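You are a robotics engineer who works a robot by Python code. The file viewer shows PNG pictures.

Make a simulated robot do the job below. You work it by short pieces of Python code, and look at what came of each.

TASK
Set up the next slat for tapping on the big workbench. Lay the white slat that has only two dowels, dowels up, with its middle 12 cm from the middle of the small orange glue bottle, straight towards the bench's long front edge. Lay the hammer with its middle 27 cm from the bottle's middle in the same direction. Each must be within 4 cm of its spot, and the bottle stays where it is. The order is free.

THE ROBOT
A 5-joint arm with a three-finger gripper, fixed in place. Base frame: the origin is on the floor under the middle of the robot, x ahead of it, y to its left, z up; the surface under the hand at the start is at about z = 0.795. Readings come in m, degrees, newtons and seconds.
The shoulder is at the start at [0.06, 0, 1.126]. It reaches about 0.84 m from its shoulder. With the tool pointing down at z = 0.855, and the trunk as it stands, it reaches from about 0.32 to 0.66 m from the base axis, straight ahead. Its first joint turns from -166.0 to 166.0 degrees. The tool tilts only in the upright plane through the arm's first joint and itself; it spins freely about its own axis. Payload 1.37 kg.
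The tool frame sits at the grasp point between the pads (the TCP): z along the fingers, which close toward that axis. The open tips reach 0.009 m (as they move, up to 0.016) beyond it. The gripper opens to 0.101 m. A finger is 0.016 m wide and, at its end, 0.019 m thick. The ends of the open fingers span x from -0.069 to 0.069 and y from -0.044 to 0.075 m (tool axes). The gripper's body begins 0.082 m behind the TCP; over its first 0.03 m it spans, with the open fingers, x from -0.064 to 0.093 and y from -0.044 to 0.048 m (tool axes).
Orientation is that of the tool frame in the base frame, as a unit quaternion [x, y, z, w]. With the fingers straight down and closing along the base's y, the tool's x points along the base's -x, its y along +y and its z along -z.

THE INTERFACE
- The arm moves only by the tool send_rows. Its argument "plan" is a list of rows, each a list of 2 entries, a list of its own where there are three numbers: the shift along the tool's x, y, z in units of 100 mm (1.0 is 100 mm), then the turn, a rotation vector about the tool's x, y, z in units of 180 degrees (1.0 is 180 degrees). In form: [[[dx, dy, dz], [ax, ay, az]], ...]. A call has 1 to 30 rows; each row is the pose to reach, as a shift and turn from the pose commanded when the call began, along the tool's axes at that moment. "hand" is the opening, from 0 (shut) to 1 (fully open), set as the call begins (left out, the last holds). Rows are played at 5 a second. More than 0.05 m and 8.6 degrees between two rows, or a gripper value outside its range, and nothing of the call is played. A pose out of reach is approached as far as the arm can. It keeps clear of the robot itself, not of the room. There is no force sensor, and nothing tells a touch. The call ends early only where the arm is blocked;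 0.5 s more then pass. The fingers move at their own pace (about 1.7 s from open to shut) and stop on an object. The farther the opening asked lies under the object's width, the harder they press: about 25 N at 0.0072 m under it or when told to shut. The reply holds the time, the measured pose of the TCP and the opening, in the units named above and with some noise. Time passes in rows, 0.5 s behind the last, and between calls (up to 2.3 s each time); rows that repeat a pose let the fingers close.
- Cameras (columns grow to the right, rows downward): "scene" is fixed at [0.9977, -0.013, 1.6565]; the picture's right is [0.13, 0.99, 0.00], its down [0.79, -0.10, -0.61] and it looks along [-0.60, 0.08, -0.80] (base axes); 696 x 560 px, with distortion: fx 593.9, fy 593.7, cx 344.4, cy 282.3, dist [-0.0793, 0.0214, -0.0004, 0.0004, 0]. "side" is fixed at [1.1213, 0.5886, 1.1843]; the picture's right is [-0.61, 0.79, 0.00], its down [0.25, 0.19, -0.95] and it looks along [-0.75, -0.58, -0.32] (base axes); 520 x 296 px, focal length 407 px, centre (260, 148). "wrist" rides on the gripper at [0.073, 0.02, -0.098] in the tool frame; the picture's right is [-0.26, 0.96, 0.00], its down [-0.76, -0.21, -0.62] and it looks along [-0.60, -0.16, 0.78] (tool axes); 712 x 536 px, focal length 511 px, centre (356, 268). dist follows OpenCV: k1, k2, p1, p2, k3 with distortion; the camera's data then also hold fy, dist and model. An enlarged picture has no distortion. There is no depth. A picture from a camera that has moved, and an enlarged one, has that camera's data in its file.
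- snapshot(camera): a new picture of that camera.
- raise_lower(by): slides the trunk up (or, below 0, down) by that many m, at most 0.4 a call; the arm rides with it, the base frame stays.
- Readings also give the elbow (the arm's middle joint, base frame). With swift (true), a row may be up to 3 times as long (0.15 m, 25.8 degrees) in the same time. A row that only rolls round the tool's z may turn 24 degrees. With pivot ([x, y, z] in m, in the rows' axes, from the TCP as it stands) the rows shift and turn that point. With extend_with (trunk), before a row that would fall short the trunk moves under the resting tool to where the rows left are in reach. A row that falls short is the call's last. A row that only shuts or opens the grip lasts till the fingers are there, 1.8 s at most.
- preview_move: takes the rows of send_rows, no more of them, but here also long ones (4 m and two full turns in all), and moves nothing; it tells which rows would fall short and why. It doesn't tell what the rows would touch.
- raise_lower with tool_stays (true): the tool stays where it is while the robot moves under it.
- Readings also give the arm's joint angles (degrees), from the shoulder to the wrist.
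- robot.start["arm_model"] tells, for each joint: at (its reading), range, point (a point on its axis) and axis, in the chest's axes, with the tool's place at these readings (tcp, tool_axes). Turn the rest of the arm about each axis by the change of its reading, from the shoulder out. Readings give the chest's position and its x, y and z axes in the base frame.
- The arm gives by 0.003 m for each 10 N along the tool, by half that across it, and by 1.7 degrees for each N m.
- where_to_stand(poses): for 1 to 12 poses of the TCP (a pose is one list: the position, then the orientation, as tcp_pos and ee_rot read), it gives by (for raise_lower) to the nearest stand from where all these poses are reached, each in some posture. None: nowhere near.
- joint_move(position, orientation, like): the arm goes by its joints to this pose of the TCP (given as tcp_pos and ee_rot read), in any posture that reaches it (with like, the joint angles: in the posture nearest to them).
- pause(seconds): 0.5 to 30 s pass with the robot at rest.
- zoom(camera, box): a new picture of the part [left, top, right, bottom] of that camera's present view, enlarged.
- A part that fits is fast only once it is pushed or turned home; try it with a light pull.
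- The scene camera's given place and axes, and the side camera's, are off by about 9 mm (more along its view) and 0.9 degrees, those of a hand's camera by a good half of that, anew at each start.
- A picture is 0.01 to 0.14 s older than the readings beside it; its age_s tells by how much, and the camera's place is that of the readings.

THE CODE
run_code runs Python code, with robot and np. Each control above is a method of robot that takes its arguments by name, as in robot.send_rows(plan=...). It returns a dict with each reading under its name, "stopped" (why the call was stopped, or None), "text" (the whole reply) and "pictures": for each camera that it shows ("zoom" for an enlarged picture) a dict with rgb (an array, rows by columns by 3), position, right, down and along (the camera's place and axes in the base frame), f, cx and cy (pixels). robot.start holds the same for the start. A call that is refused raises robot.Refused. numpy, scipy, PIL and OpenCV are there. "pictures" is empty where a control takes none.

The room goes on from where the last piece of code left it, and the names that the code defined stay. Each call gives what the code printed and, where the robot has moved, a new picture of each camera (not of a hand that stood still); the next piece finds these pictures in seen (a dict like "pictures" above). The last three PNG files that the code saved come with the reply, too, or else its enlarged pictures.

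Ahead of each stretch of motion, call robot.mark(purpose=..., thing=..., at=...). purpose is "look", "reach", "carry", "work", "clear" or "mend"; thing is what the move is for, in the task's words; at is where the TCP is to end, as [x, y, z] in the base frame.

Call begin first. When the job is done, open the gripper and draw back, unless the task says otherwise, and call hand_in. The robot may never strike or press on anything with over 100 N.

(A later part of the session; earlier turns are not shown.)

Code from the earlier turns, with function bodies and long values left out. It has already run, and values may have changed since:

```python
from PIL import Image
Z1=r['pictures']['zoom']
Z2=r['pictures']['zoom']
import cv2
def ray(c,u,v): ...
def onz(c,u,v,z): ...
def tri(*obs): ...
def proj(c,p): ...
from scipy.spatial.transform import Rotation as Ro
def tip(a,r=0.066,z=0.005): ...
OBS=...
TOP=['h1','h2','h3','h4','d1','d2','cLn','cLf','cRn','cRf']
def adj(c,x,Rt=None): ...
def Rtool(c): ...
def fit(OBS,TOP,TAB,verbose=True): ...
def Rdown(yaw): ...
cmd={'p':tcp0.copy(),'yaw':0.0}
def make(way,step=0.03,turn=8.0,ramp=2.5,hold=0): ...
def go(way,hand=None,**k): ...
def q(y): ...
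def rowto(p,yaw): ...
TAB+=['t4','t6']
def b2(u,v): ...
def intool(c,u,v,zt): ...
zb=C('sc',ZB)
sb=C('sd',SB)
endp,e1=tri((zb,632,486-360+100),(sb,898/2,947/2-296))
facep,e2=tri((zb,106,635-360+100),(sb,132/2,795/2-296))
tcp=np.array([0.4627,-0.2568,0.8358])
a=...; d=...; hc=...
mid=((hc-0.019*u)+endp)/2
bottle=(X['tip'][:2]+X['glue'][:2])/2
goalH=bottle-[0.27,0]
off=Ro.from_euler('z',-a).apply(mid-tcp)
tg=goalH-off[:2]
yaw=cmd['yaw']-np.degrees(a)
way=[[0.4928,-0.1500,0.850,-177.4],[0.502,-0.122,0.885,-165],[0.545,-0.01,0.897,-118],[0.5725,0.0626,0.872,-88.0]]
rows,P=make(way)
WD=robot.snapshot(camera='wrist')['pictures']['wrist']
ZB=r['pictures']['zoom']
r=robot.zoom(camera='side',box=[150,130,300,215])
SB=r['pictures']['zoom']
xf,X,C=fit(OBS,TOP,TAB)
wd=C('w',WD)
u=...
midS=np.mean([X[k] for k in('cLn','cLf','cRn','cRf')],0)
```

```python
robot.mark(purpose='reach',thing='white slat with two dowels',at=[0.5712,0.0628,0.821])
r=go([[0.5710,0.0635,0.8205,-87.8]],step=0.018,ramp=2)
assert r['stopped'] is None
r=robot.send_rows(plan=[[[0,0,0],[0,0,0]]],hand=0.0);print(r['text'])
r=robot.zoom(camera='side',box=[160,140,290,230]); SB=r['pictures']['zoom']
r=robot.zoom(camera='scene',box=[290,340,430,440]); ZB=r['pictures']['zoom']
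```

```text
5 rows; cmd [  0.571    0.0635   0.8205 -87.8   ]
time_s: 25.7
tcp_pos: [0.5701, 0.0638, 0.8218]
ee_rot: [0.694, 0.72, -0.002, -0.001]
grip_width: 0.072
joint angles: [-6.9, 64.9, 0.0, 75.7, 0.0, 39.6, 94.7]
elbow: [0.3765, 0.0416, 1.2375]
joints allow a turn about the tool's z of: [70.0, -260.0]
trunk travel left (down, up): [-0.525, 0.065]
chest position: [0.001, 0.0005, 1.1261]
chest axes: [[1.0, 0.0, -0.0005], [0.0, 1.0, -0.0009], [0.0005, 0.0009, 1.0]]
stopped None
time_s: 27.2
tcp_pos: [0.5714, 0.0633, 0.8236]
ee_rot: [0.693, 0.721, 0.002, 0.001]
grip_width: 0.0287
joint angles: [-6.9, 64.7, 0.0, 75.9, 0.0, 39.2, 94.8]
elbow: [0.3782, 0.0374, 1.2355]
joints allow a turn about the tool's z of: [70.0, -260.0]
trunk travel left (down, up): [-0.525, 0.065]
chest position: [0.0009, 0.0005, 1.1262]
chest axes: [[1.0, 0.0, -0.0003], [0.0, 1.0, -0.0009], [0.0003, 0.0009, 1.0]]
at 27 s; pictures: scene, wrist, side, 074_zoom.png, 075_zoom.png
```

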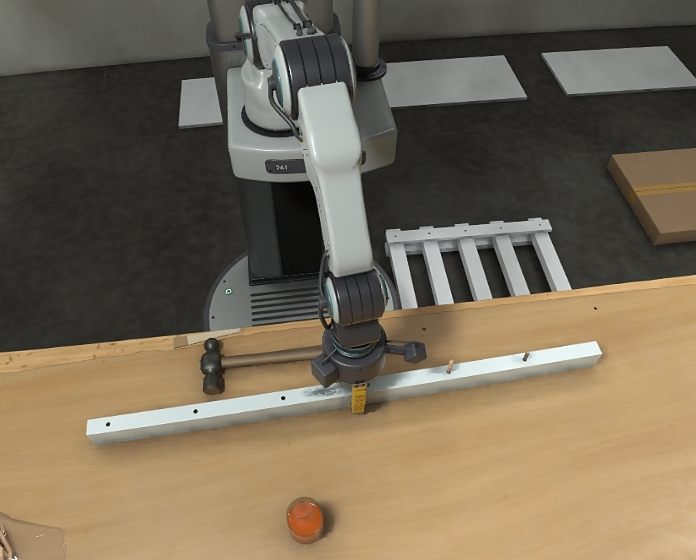

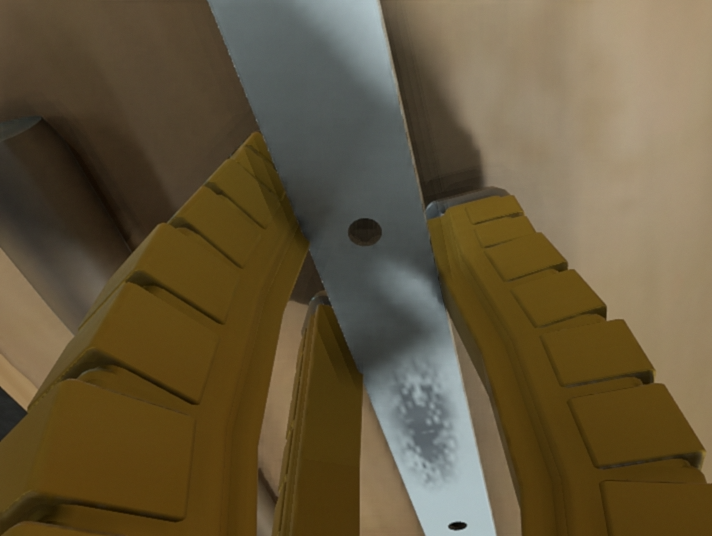

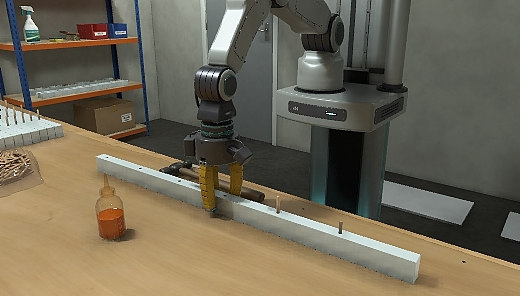

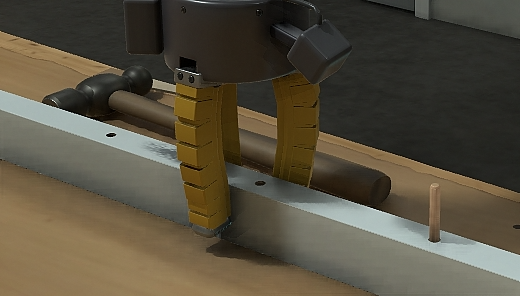

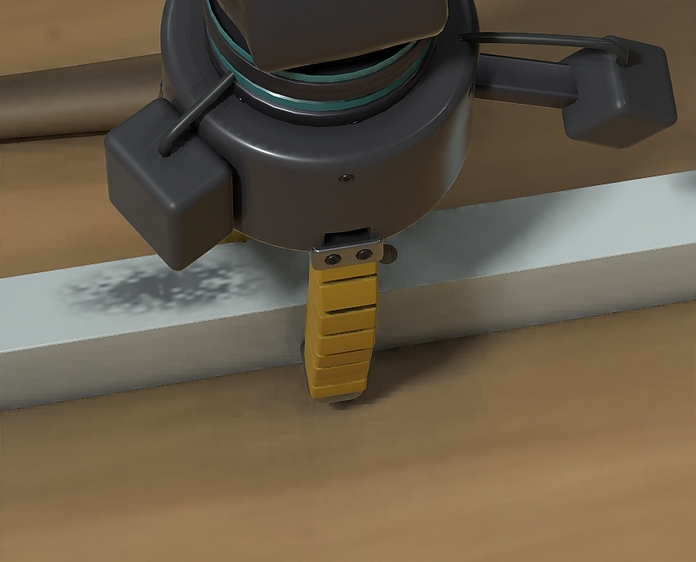

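```python
robot.mark(purpose='carry',thing='white slat with two dowels',at=[0.636,-0.030,0.822])
r=go([[0.572,0.062,0.836,-87.8],[0.579,0.052,0.847,-88.0]],step=0.009,ramp=2.5)
r=robot.zoom(camera='side',box=[260,170,440,296]); SB=r['pictures']['zoom']
r=robot.zoom(camera='side',box=[80,130,250,250]); SA=r['pictures']['zoom']
ZA=robot.zoom(camera='scene',box=[70,380,210,470])['pictures']['zoom']
ZB=robot.zoom(camera='scene',box=[490,310,630,400])['pictures']['zoom']
Image.fromarray(np.r_[ZA['rgb'],ZB['rgb']]).save('a.png');Image.fromarray(cv2.resize(np.r_[SA['rgb'],SB['rgb']],None,fx=2,fy=2,interpolation=cv2.INTER_CUBIC)).save('b.png')
```

```text
7 rows; cmd [  0.579   0.052   0.847 -88.   ]
time_s: 29.0
tcp_pos: [0.5786, 0.0513, 0.8469]
ee_rot: [0.693, 0.721, -0.002, -0.001]
grip_width: 0.0282
joint angles: [-5.5, 62.6, 0.0, 74.2, 0.0, 43.4, 93.3]
elbow: [0.374, 0.0332, 1.2544]
joints allow a turn about the tool's z of: [70.0, -260.0]
trunk travel left (down, up): [-0.525, 0.065]
chest position: [0.0013, 0.0005, 1.1261]
chest axes: [[1.0, 0.0, -0.0008], [0.0, 1.0, -0.0009], [0.0008, 0.0009, 1.0]]
stopped None
at 29 s; pictures: scene, wrist, side, a.png, b.png
```

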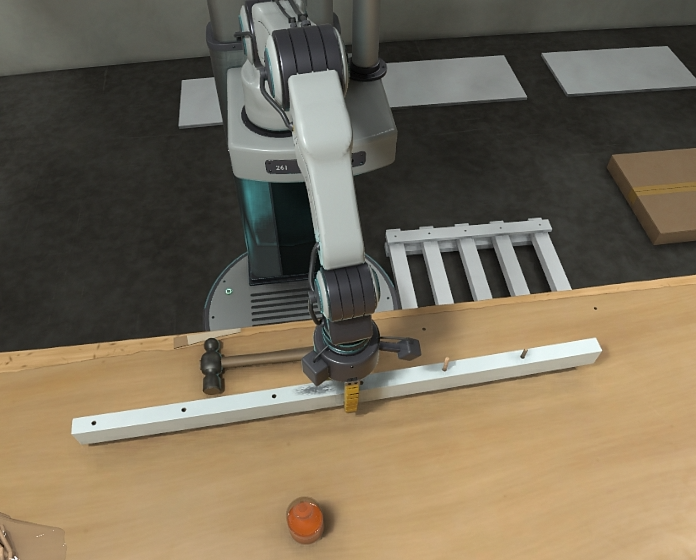

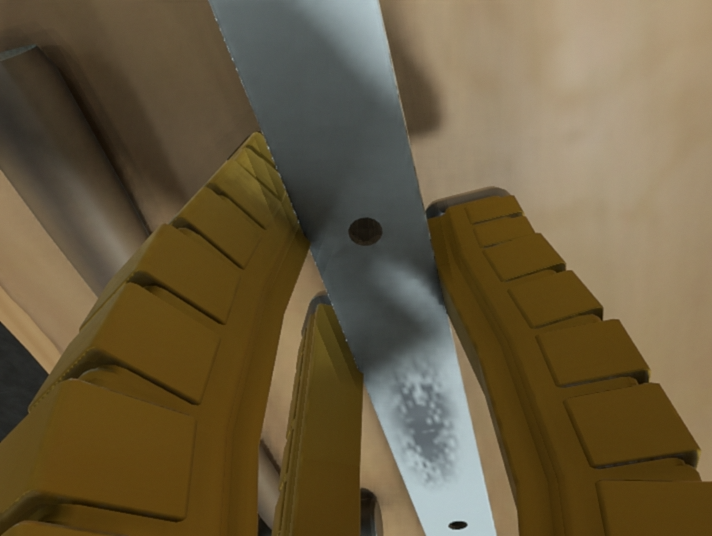

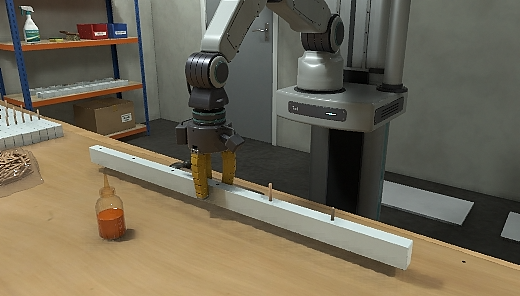

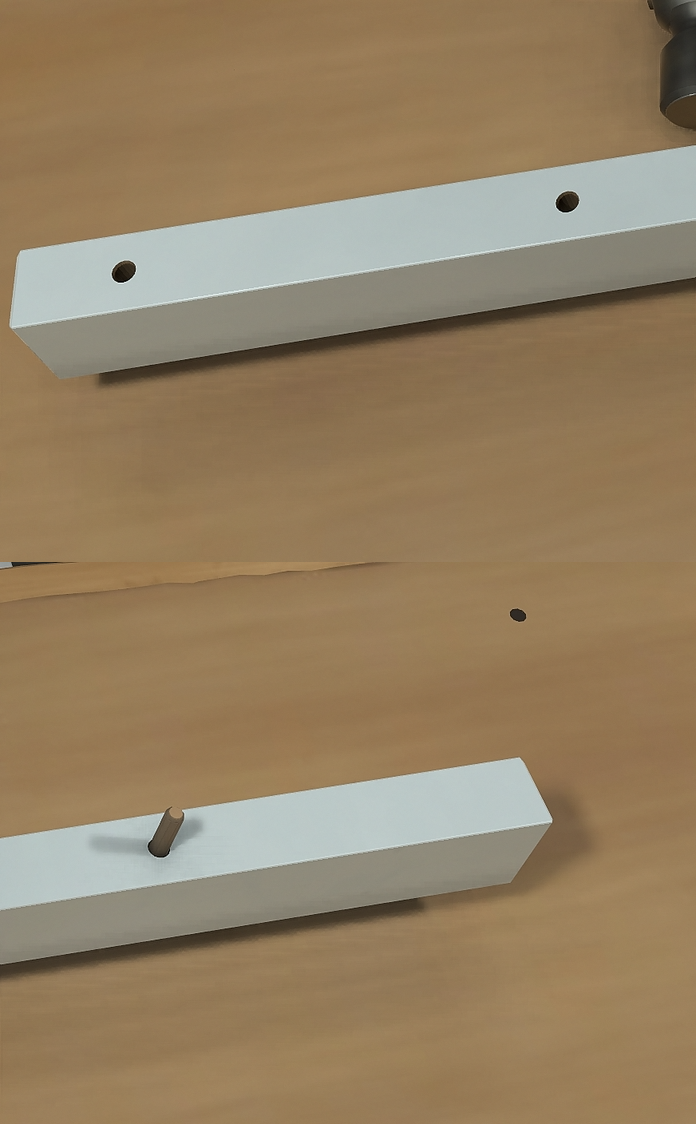

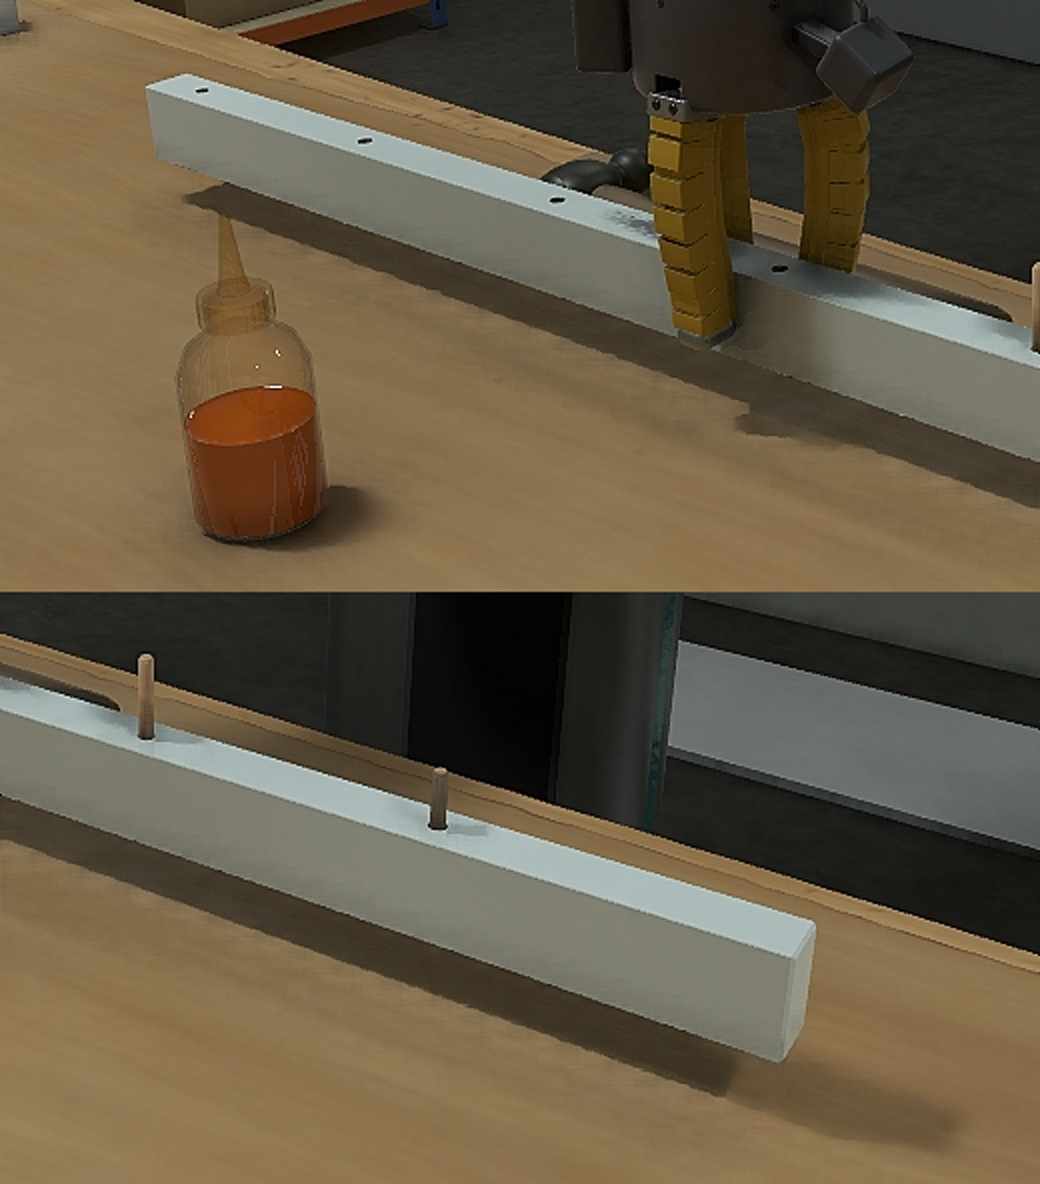

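```python
za,zb,sa,sb=C('sc',ZA),C('sc',ZB),C('sd',SA),C('sd',SB)
cs=[tri((za,10,328),(sa,146/2,88/2)),tri((za,19,251),(sa,187/2,74/2)),tri((zb,552,822-562),(sb,793/2,958/2-296)),tri((zb,521,758-562),(sb,816/2,922/2-296))]
for c in cs:print(c)
cs=np.array([c[0] for c in cs]);m=cs.mean(0);d=cs[2:].mean(0)-cs[:2].mean(0);a=np.arctan2(-d[0],d[1])
bottle=(X['tip'][:2]+X['glue'][:2])/2;goalS=bottle-[0.12,0]
off=Ro.from_euler('z',-a).apply(m-np.array([0.5786,0.0513,0.8469]));tg=goalS-off[:2];yaw=cmd['yaw']-np.degrees(a)
print('mid',m,'angle',np.degrees(a),'tilt',np.degrees(d[2]/.8),'target',tg,yaw)
assert abs(np.degrees(d[2]/.8))<1.2 and abs(tg[0]-.636)<.006
robot.mark(purpose='carry',thing='white slat with two dowels',at=[float(tg[0]),float(tg[1]),0.823])
way=[[0.608,0.010,0.851,(yaw+cmd['yaw'])/2],[tg[0]-.001,tg[1]+.002,0.838,yaw],[tg[0]+.0004,tg[1]+.0003,0.8225,yaw]]
rows,P=make(way,step=0.012,ramp=4);pv=robot.preview_move(plan=rows)['text'];print(pv)
assert 'every row' in pv
r=go(way,step=0.012,ramp=4)
SB=robot.zoom(camera='side',box=[210,180,390,296])['pictures']['zoom']
SA=robot.zoom(camera='side',box=[20,130,200,250])['pictures']['zoom']
Image.fromarray(cv2.resize(np.r_[SA['rgb'],SB['rgb']],None,fx=2,fy=2,interpolation=cv2.INTER_CUBIC)).save('b.png')
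```

```text
(array([ 0.6115, -0.348 ,  0.8596]), [0.0001, 0.0001])
(array([ 0.5879, -0.3483,  0.8609]), [0.0001, 0.0001])
(array([0.5805, 0.4504, 0.8602]), [0.0002, 0.0002])
(array([0.5567, 0.4496, 0.8611]), [0.0001, 0.0001])
mid [0.5841 0.0509 0.8604] angle 2.2331488367952637 tilt 0.030560654553626224 target [ 0.6358 -0.0294] -90.23314883679527
every row is in reach
14 rows; cmd [  0.6362  -0.0291   0.8225 -90.2331]
time_s: 32.2
tcp_pos: [0.636, -0.0308, 0.823]
ee_rot: [0.708, 0.706, 0.001, 0.0]
grip_width: 0.0282
joint angles: [3.1, 76.1, 0.0, 47.1, 0.0, 56.7, 87.1]
elbow: [0.3964, -0.0184, 1.1723]
joints allow a turn about the tool's z of: [80.0, -260.0]
trunk travel left (down, up): [-0.525, 0.065]
chest position: [0.0015, 0.0002, 1.1261]
chest axes: [[1.0, 0.0, -0.0009], [0.0, 1.0, -0.0006], [0.0009, 0.0006, 1.0]]
stopped None
at 32 s; pictures: scene, wrist, side, b.png
```

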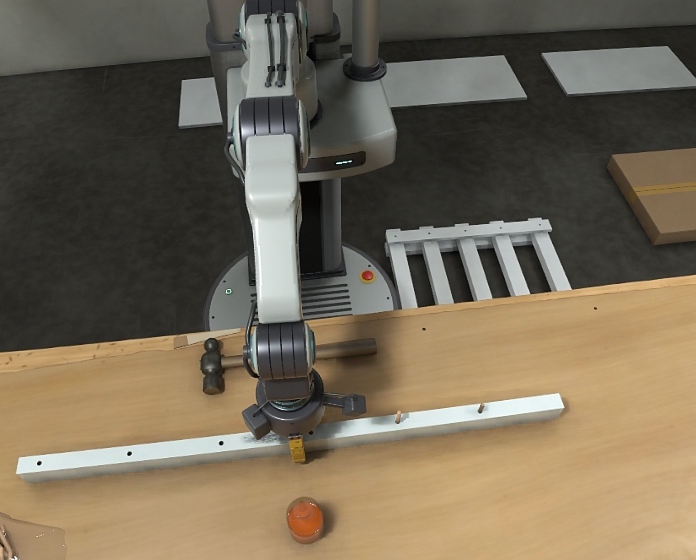

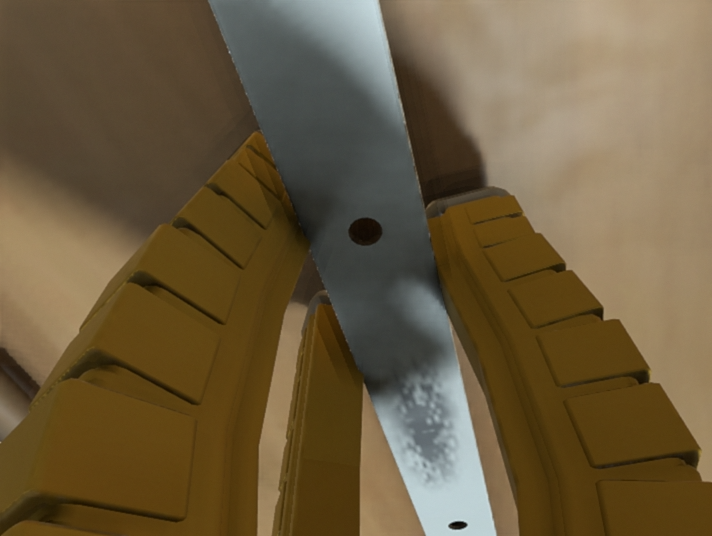

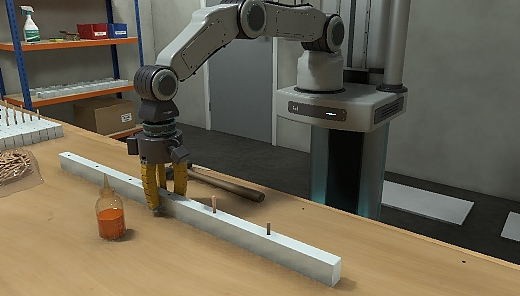

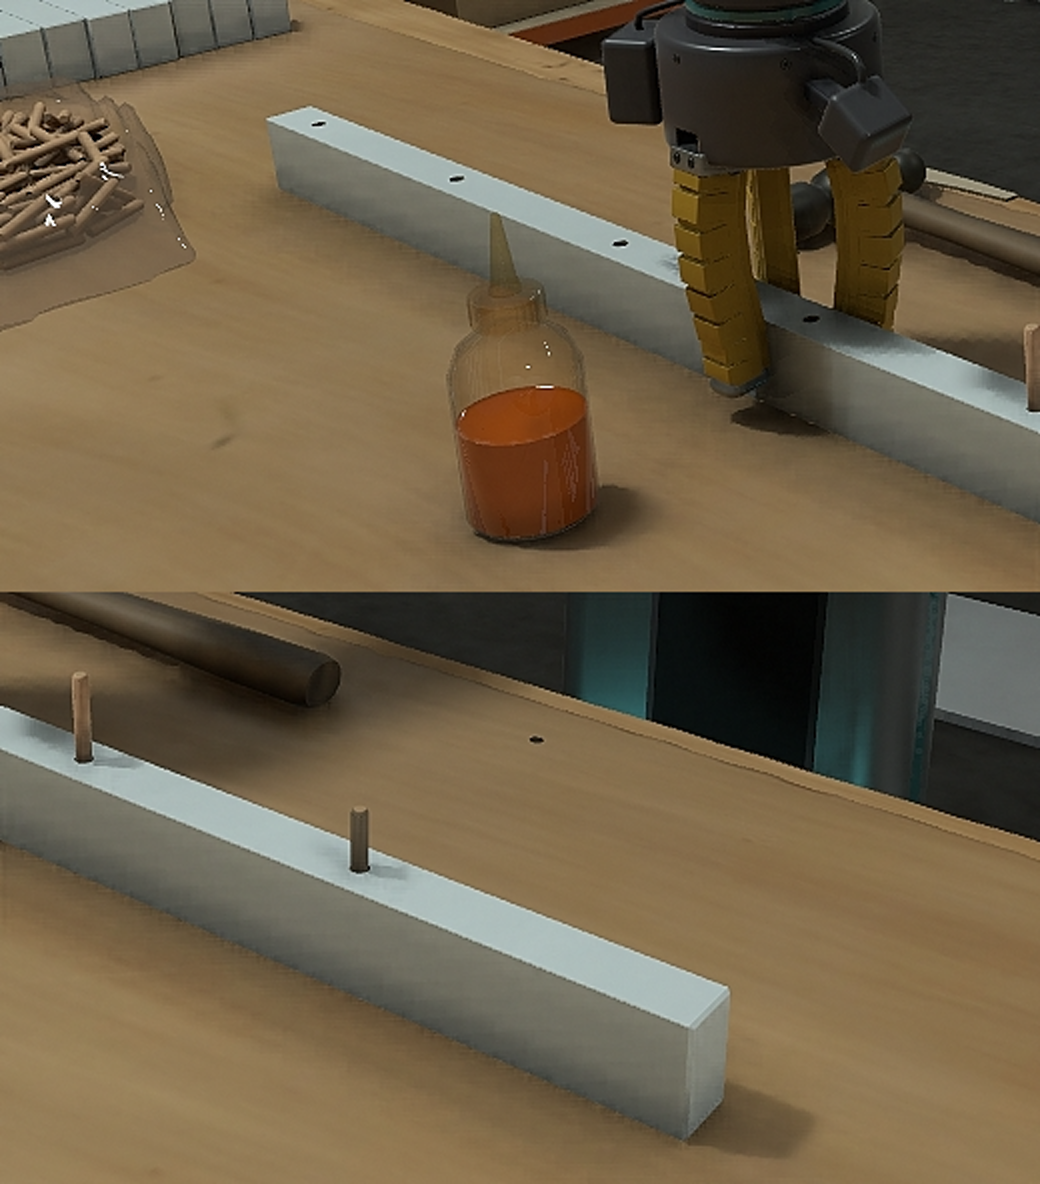

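```python
robot.mark(purpose='clear',thing='white slat with two dowels',at=[0.55,-0.03,1.0])
r=robot.send_rows(plan=[[[0,0,0],[0,0,0]]],hand=0.75);print(r['text'])
y=cmd['yaw'];p=cmd['p']
way=[[p[0],p[1],0.865,y],[0.615,p[1],0.925,y],[0.53,p[1],1.01,y]]
rows,P=make(way,ramp=3);pv=robot.preview_move(plan=rows)['text'];print(pv);assert 'every row' in pv
r=go(way,hand=1.0,ramp=3)
FA=robot.zoom(camera='scene',box=[0,310,260,520])['pictures']['zoom']
FB=robot.zoom(camera='scene',box=[330,290,590,500])['pictures']['zoom']
FC=robot.zoom(camera='scene',box=[250,470,370,560])['pictures']['zoom']
FD=robot.zoom(camera='side',box=[210,180,390,296])['pictures']['zoom']
FE=robot.zoom(camera='side',box=[40,130,220,250])['pictures']['zoom']
Image.fromarray(np.r_[FA['rgb'],FB['rgb']]).save('a.png');Image.fromarray(cv2.resize(np.r_[FE['rgb'],FD['rgb']],None,fx=2,fy=2,interpolation=cv2.INTER_CUBIC)).save('b.png');Image.fromarray(FC['rgb']).save('c.png')
```

```text
time_s: 33.5
tcp_pos: [0.6349, -0.0302, 0.8232]
ee_rot: [0.708, 0.706, 0.001, 0.0]
grip_width: 0.0745
joint angles: [3.1, 76.0, 0.0, 47.5, 0.0, 56.4, 87.1]
elbow: [0.3969, -0.0178, 1.1737]
joints allow a turn about the tool's z of: [80.0, -260.0]
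trunk travel left (down, up): [-0.525, 0.065]
chest position: [0.0012, 0.0002, 1.1261]
chest axes: [[1.0, 0.0, -0.0006], [0.0, 1.0, -0.0006], [0.0006, 0.0006, 1.0]]
every row is in reach
11 rows; cmd [  0.53    -0.0291   1.01   -90.2331]
time_s: 36.1
tcp_pos: [0.5306, -0.0306, 1.0099]
ee_rot: [0.708, 0.706, 0.001, 0.0]
grip_width: 0.0983
joint angles: [3.8, 38.1, 0.0, 87.5, 0.0, 54.3, 86.4]
elbow: [0.2925, -0.0162, 1.3701]
joints allow a turn about the tool's z of: [80.0, -250.0]
trunk travel left (down, up): [-0.525, 0.065]
chest position: [0.0007, 0.0002, 1.1261]
chest axes: [[1.0, 0.0, -0.0002], [0.0, 1.0, -0.0006], [0.0002, 0.0006, 1.0]]
stopped None
at 36 s; pictures: scene, wrist, side, a.png, b.png, c.png
```

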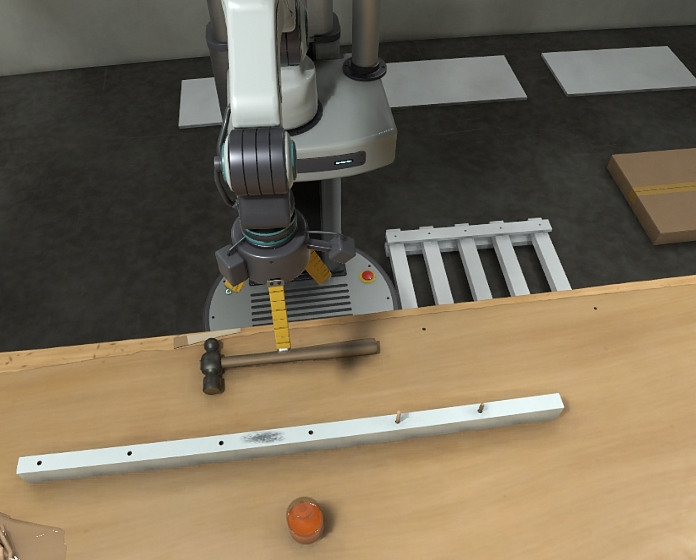

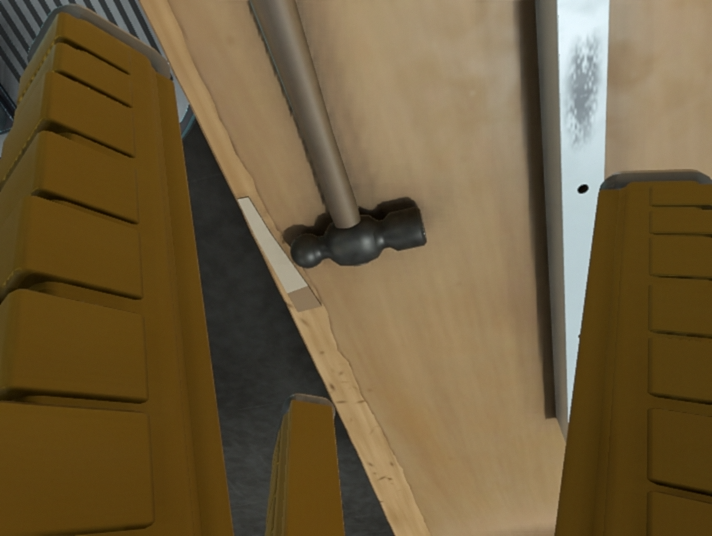

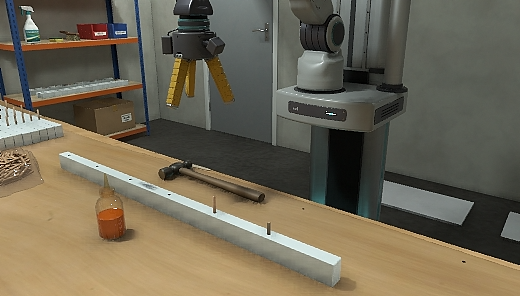

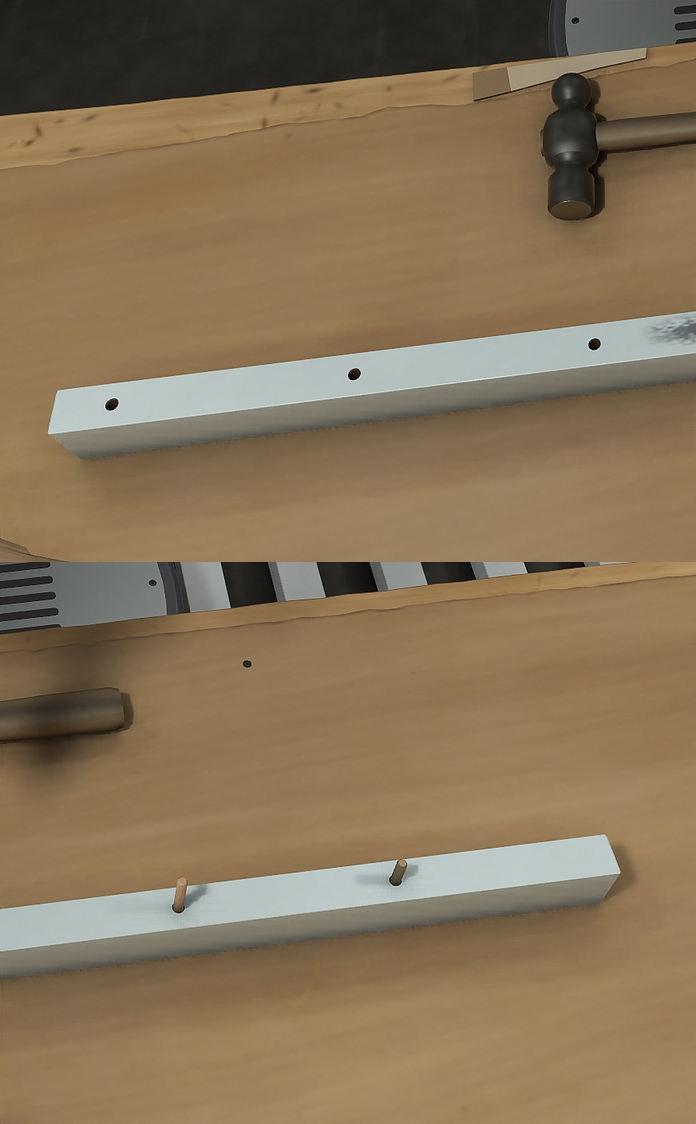

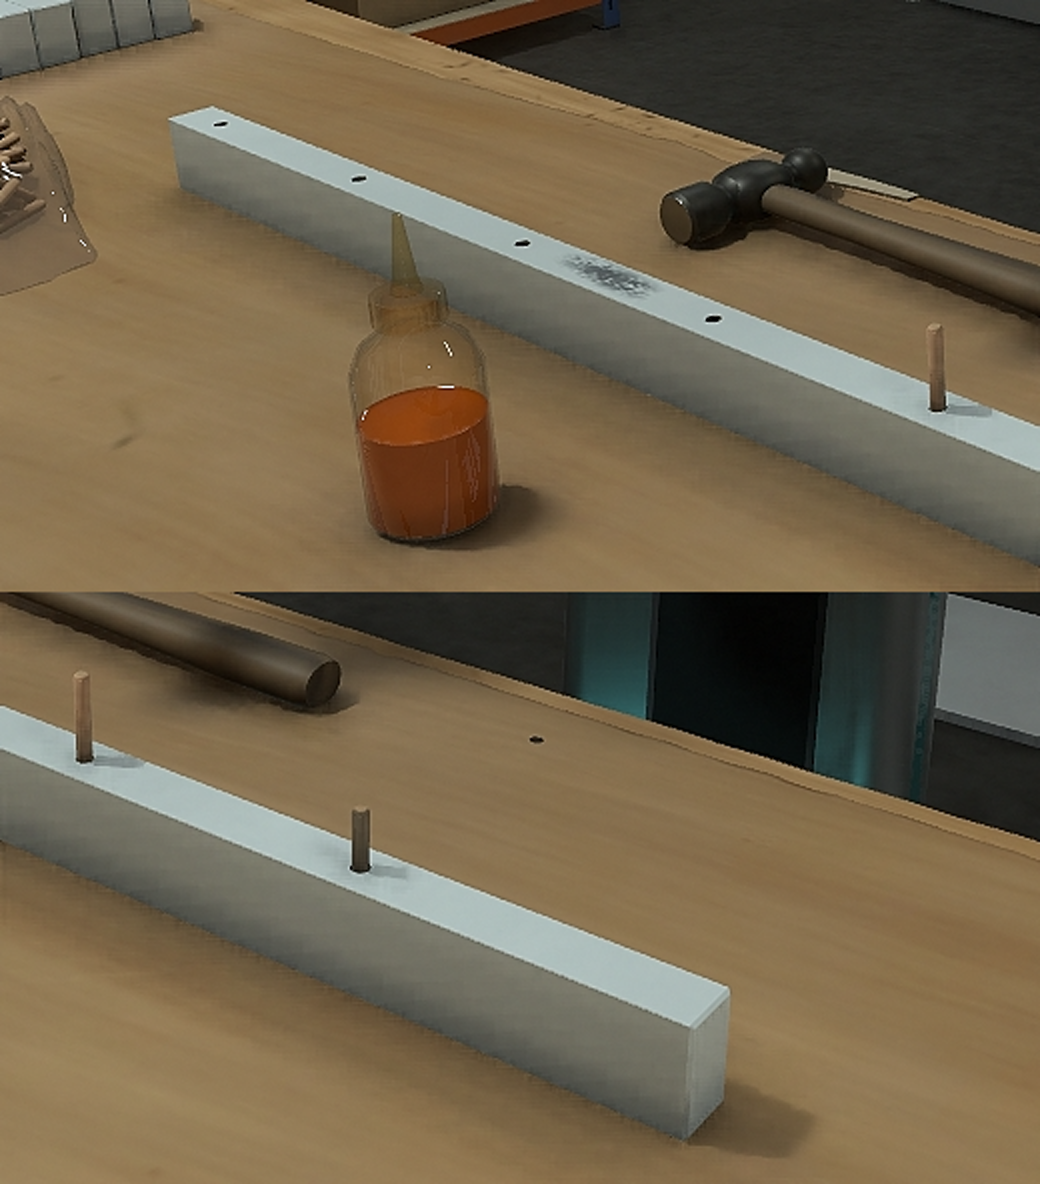

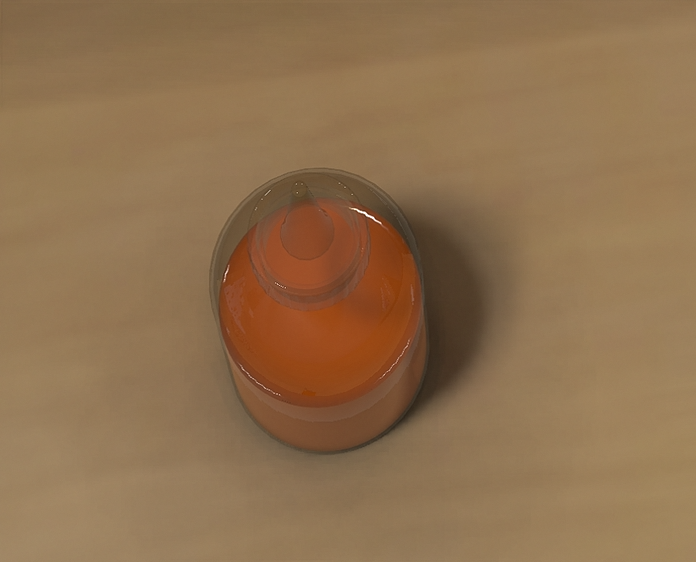

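```python
fa,fb,fc,fd,fe=C('sc',FA),C('sc',FB),C('sc',FC),C('sd',FD),C('sd',FE)
b=tri((fc,299,187),(fe,397/2,213/2))[0]
cs=np.array([tri((fa,48,434),(fe,169/2,119/2))[0],tri((fa,58,390),(fe,211/2,106/2))[0],tri((fb,620,873-562),(fd,691/2,1028/2-296))[0],tri((fb,605,835-562),(fd,729/2,989/2-296))[0]])
e=tri((fb,123,709-562),(fd,323/2,683/2-296))[0];top=onz(fa,541,143,.8115)
print('bottle',b,'was',X['tip'])
print('slat corners',cs,'middle - bottle',cs.mean(0)[:2]-b[:2])
print('hammer ends',top,e,'middle - bottle',((top+e)/2)[:2]-b[:2])
print('shim',onz(fa,646,48,.797),X['t1'],onz(fa,473,73,.797),X['t5'])
E=[onz(C('sc',c),u,v,xf[19]) for c,u,v in((Z1,0,163),(Z2,690,66))];print('edge',E)
```

```text
bottle [ 0.7612 -0.0301  0.9172] was [ 0.761  -0.0302  0.9161]
slat corners [[ 0.6518 -0.4297  0.8363]
 [ 0.6286 -0.4288  0.8376]
 [ 0.6535  0.3688  0.8358]
 [ 0.6297  0.3687  0.8361]] middle - bottle [-0.1203 -0.0001]
hammer ends [ 0.4923 -0.1752  0.8115] [0.4928 0.1125 0.8087] middle - bottle [-0.2686 -0.0012]
shim [ 0.4199 -0.1098  0.797 ] [ 0.4201 -0.1096  0.7971] [ 0.4245 -0.2233  0.797 ] [ 0.4252 -0.2226  0.7972]
edge [array([ 0.4189, -0.4025,  0.7972]), array([0.4165, 0.6562, 0.7972])]
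at 36 s; pictures: none, as the robot has not moved
```

Request:
hand_in()

```text
Handed in.
```

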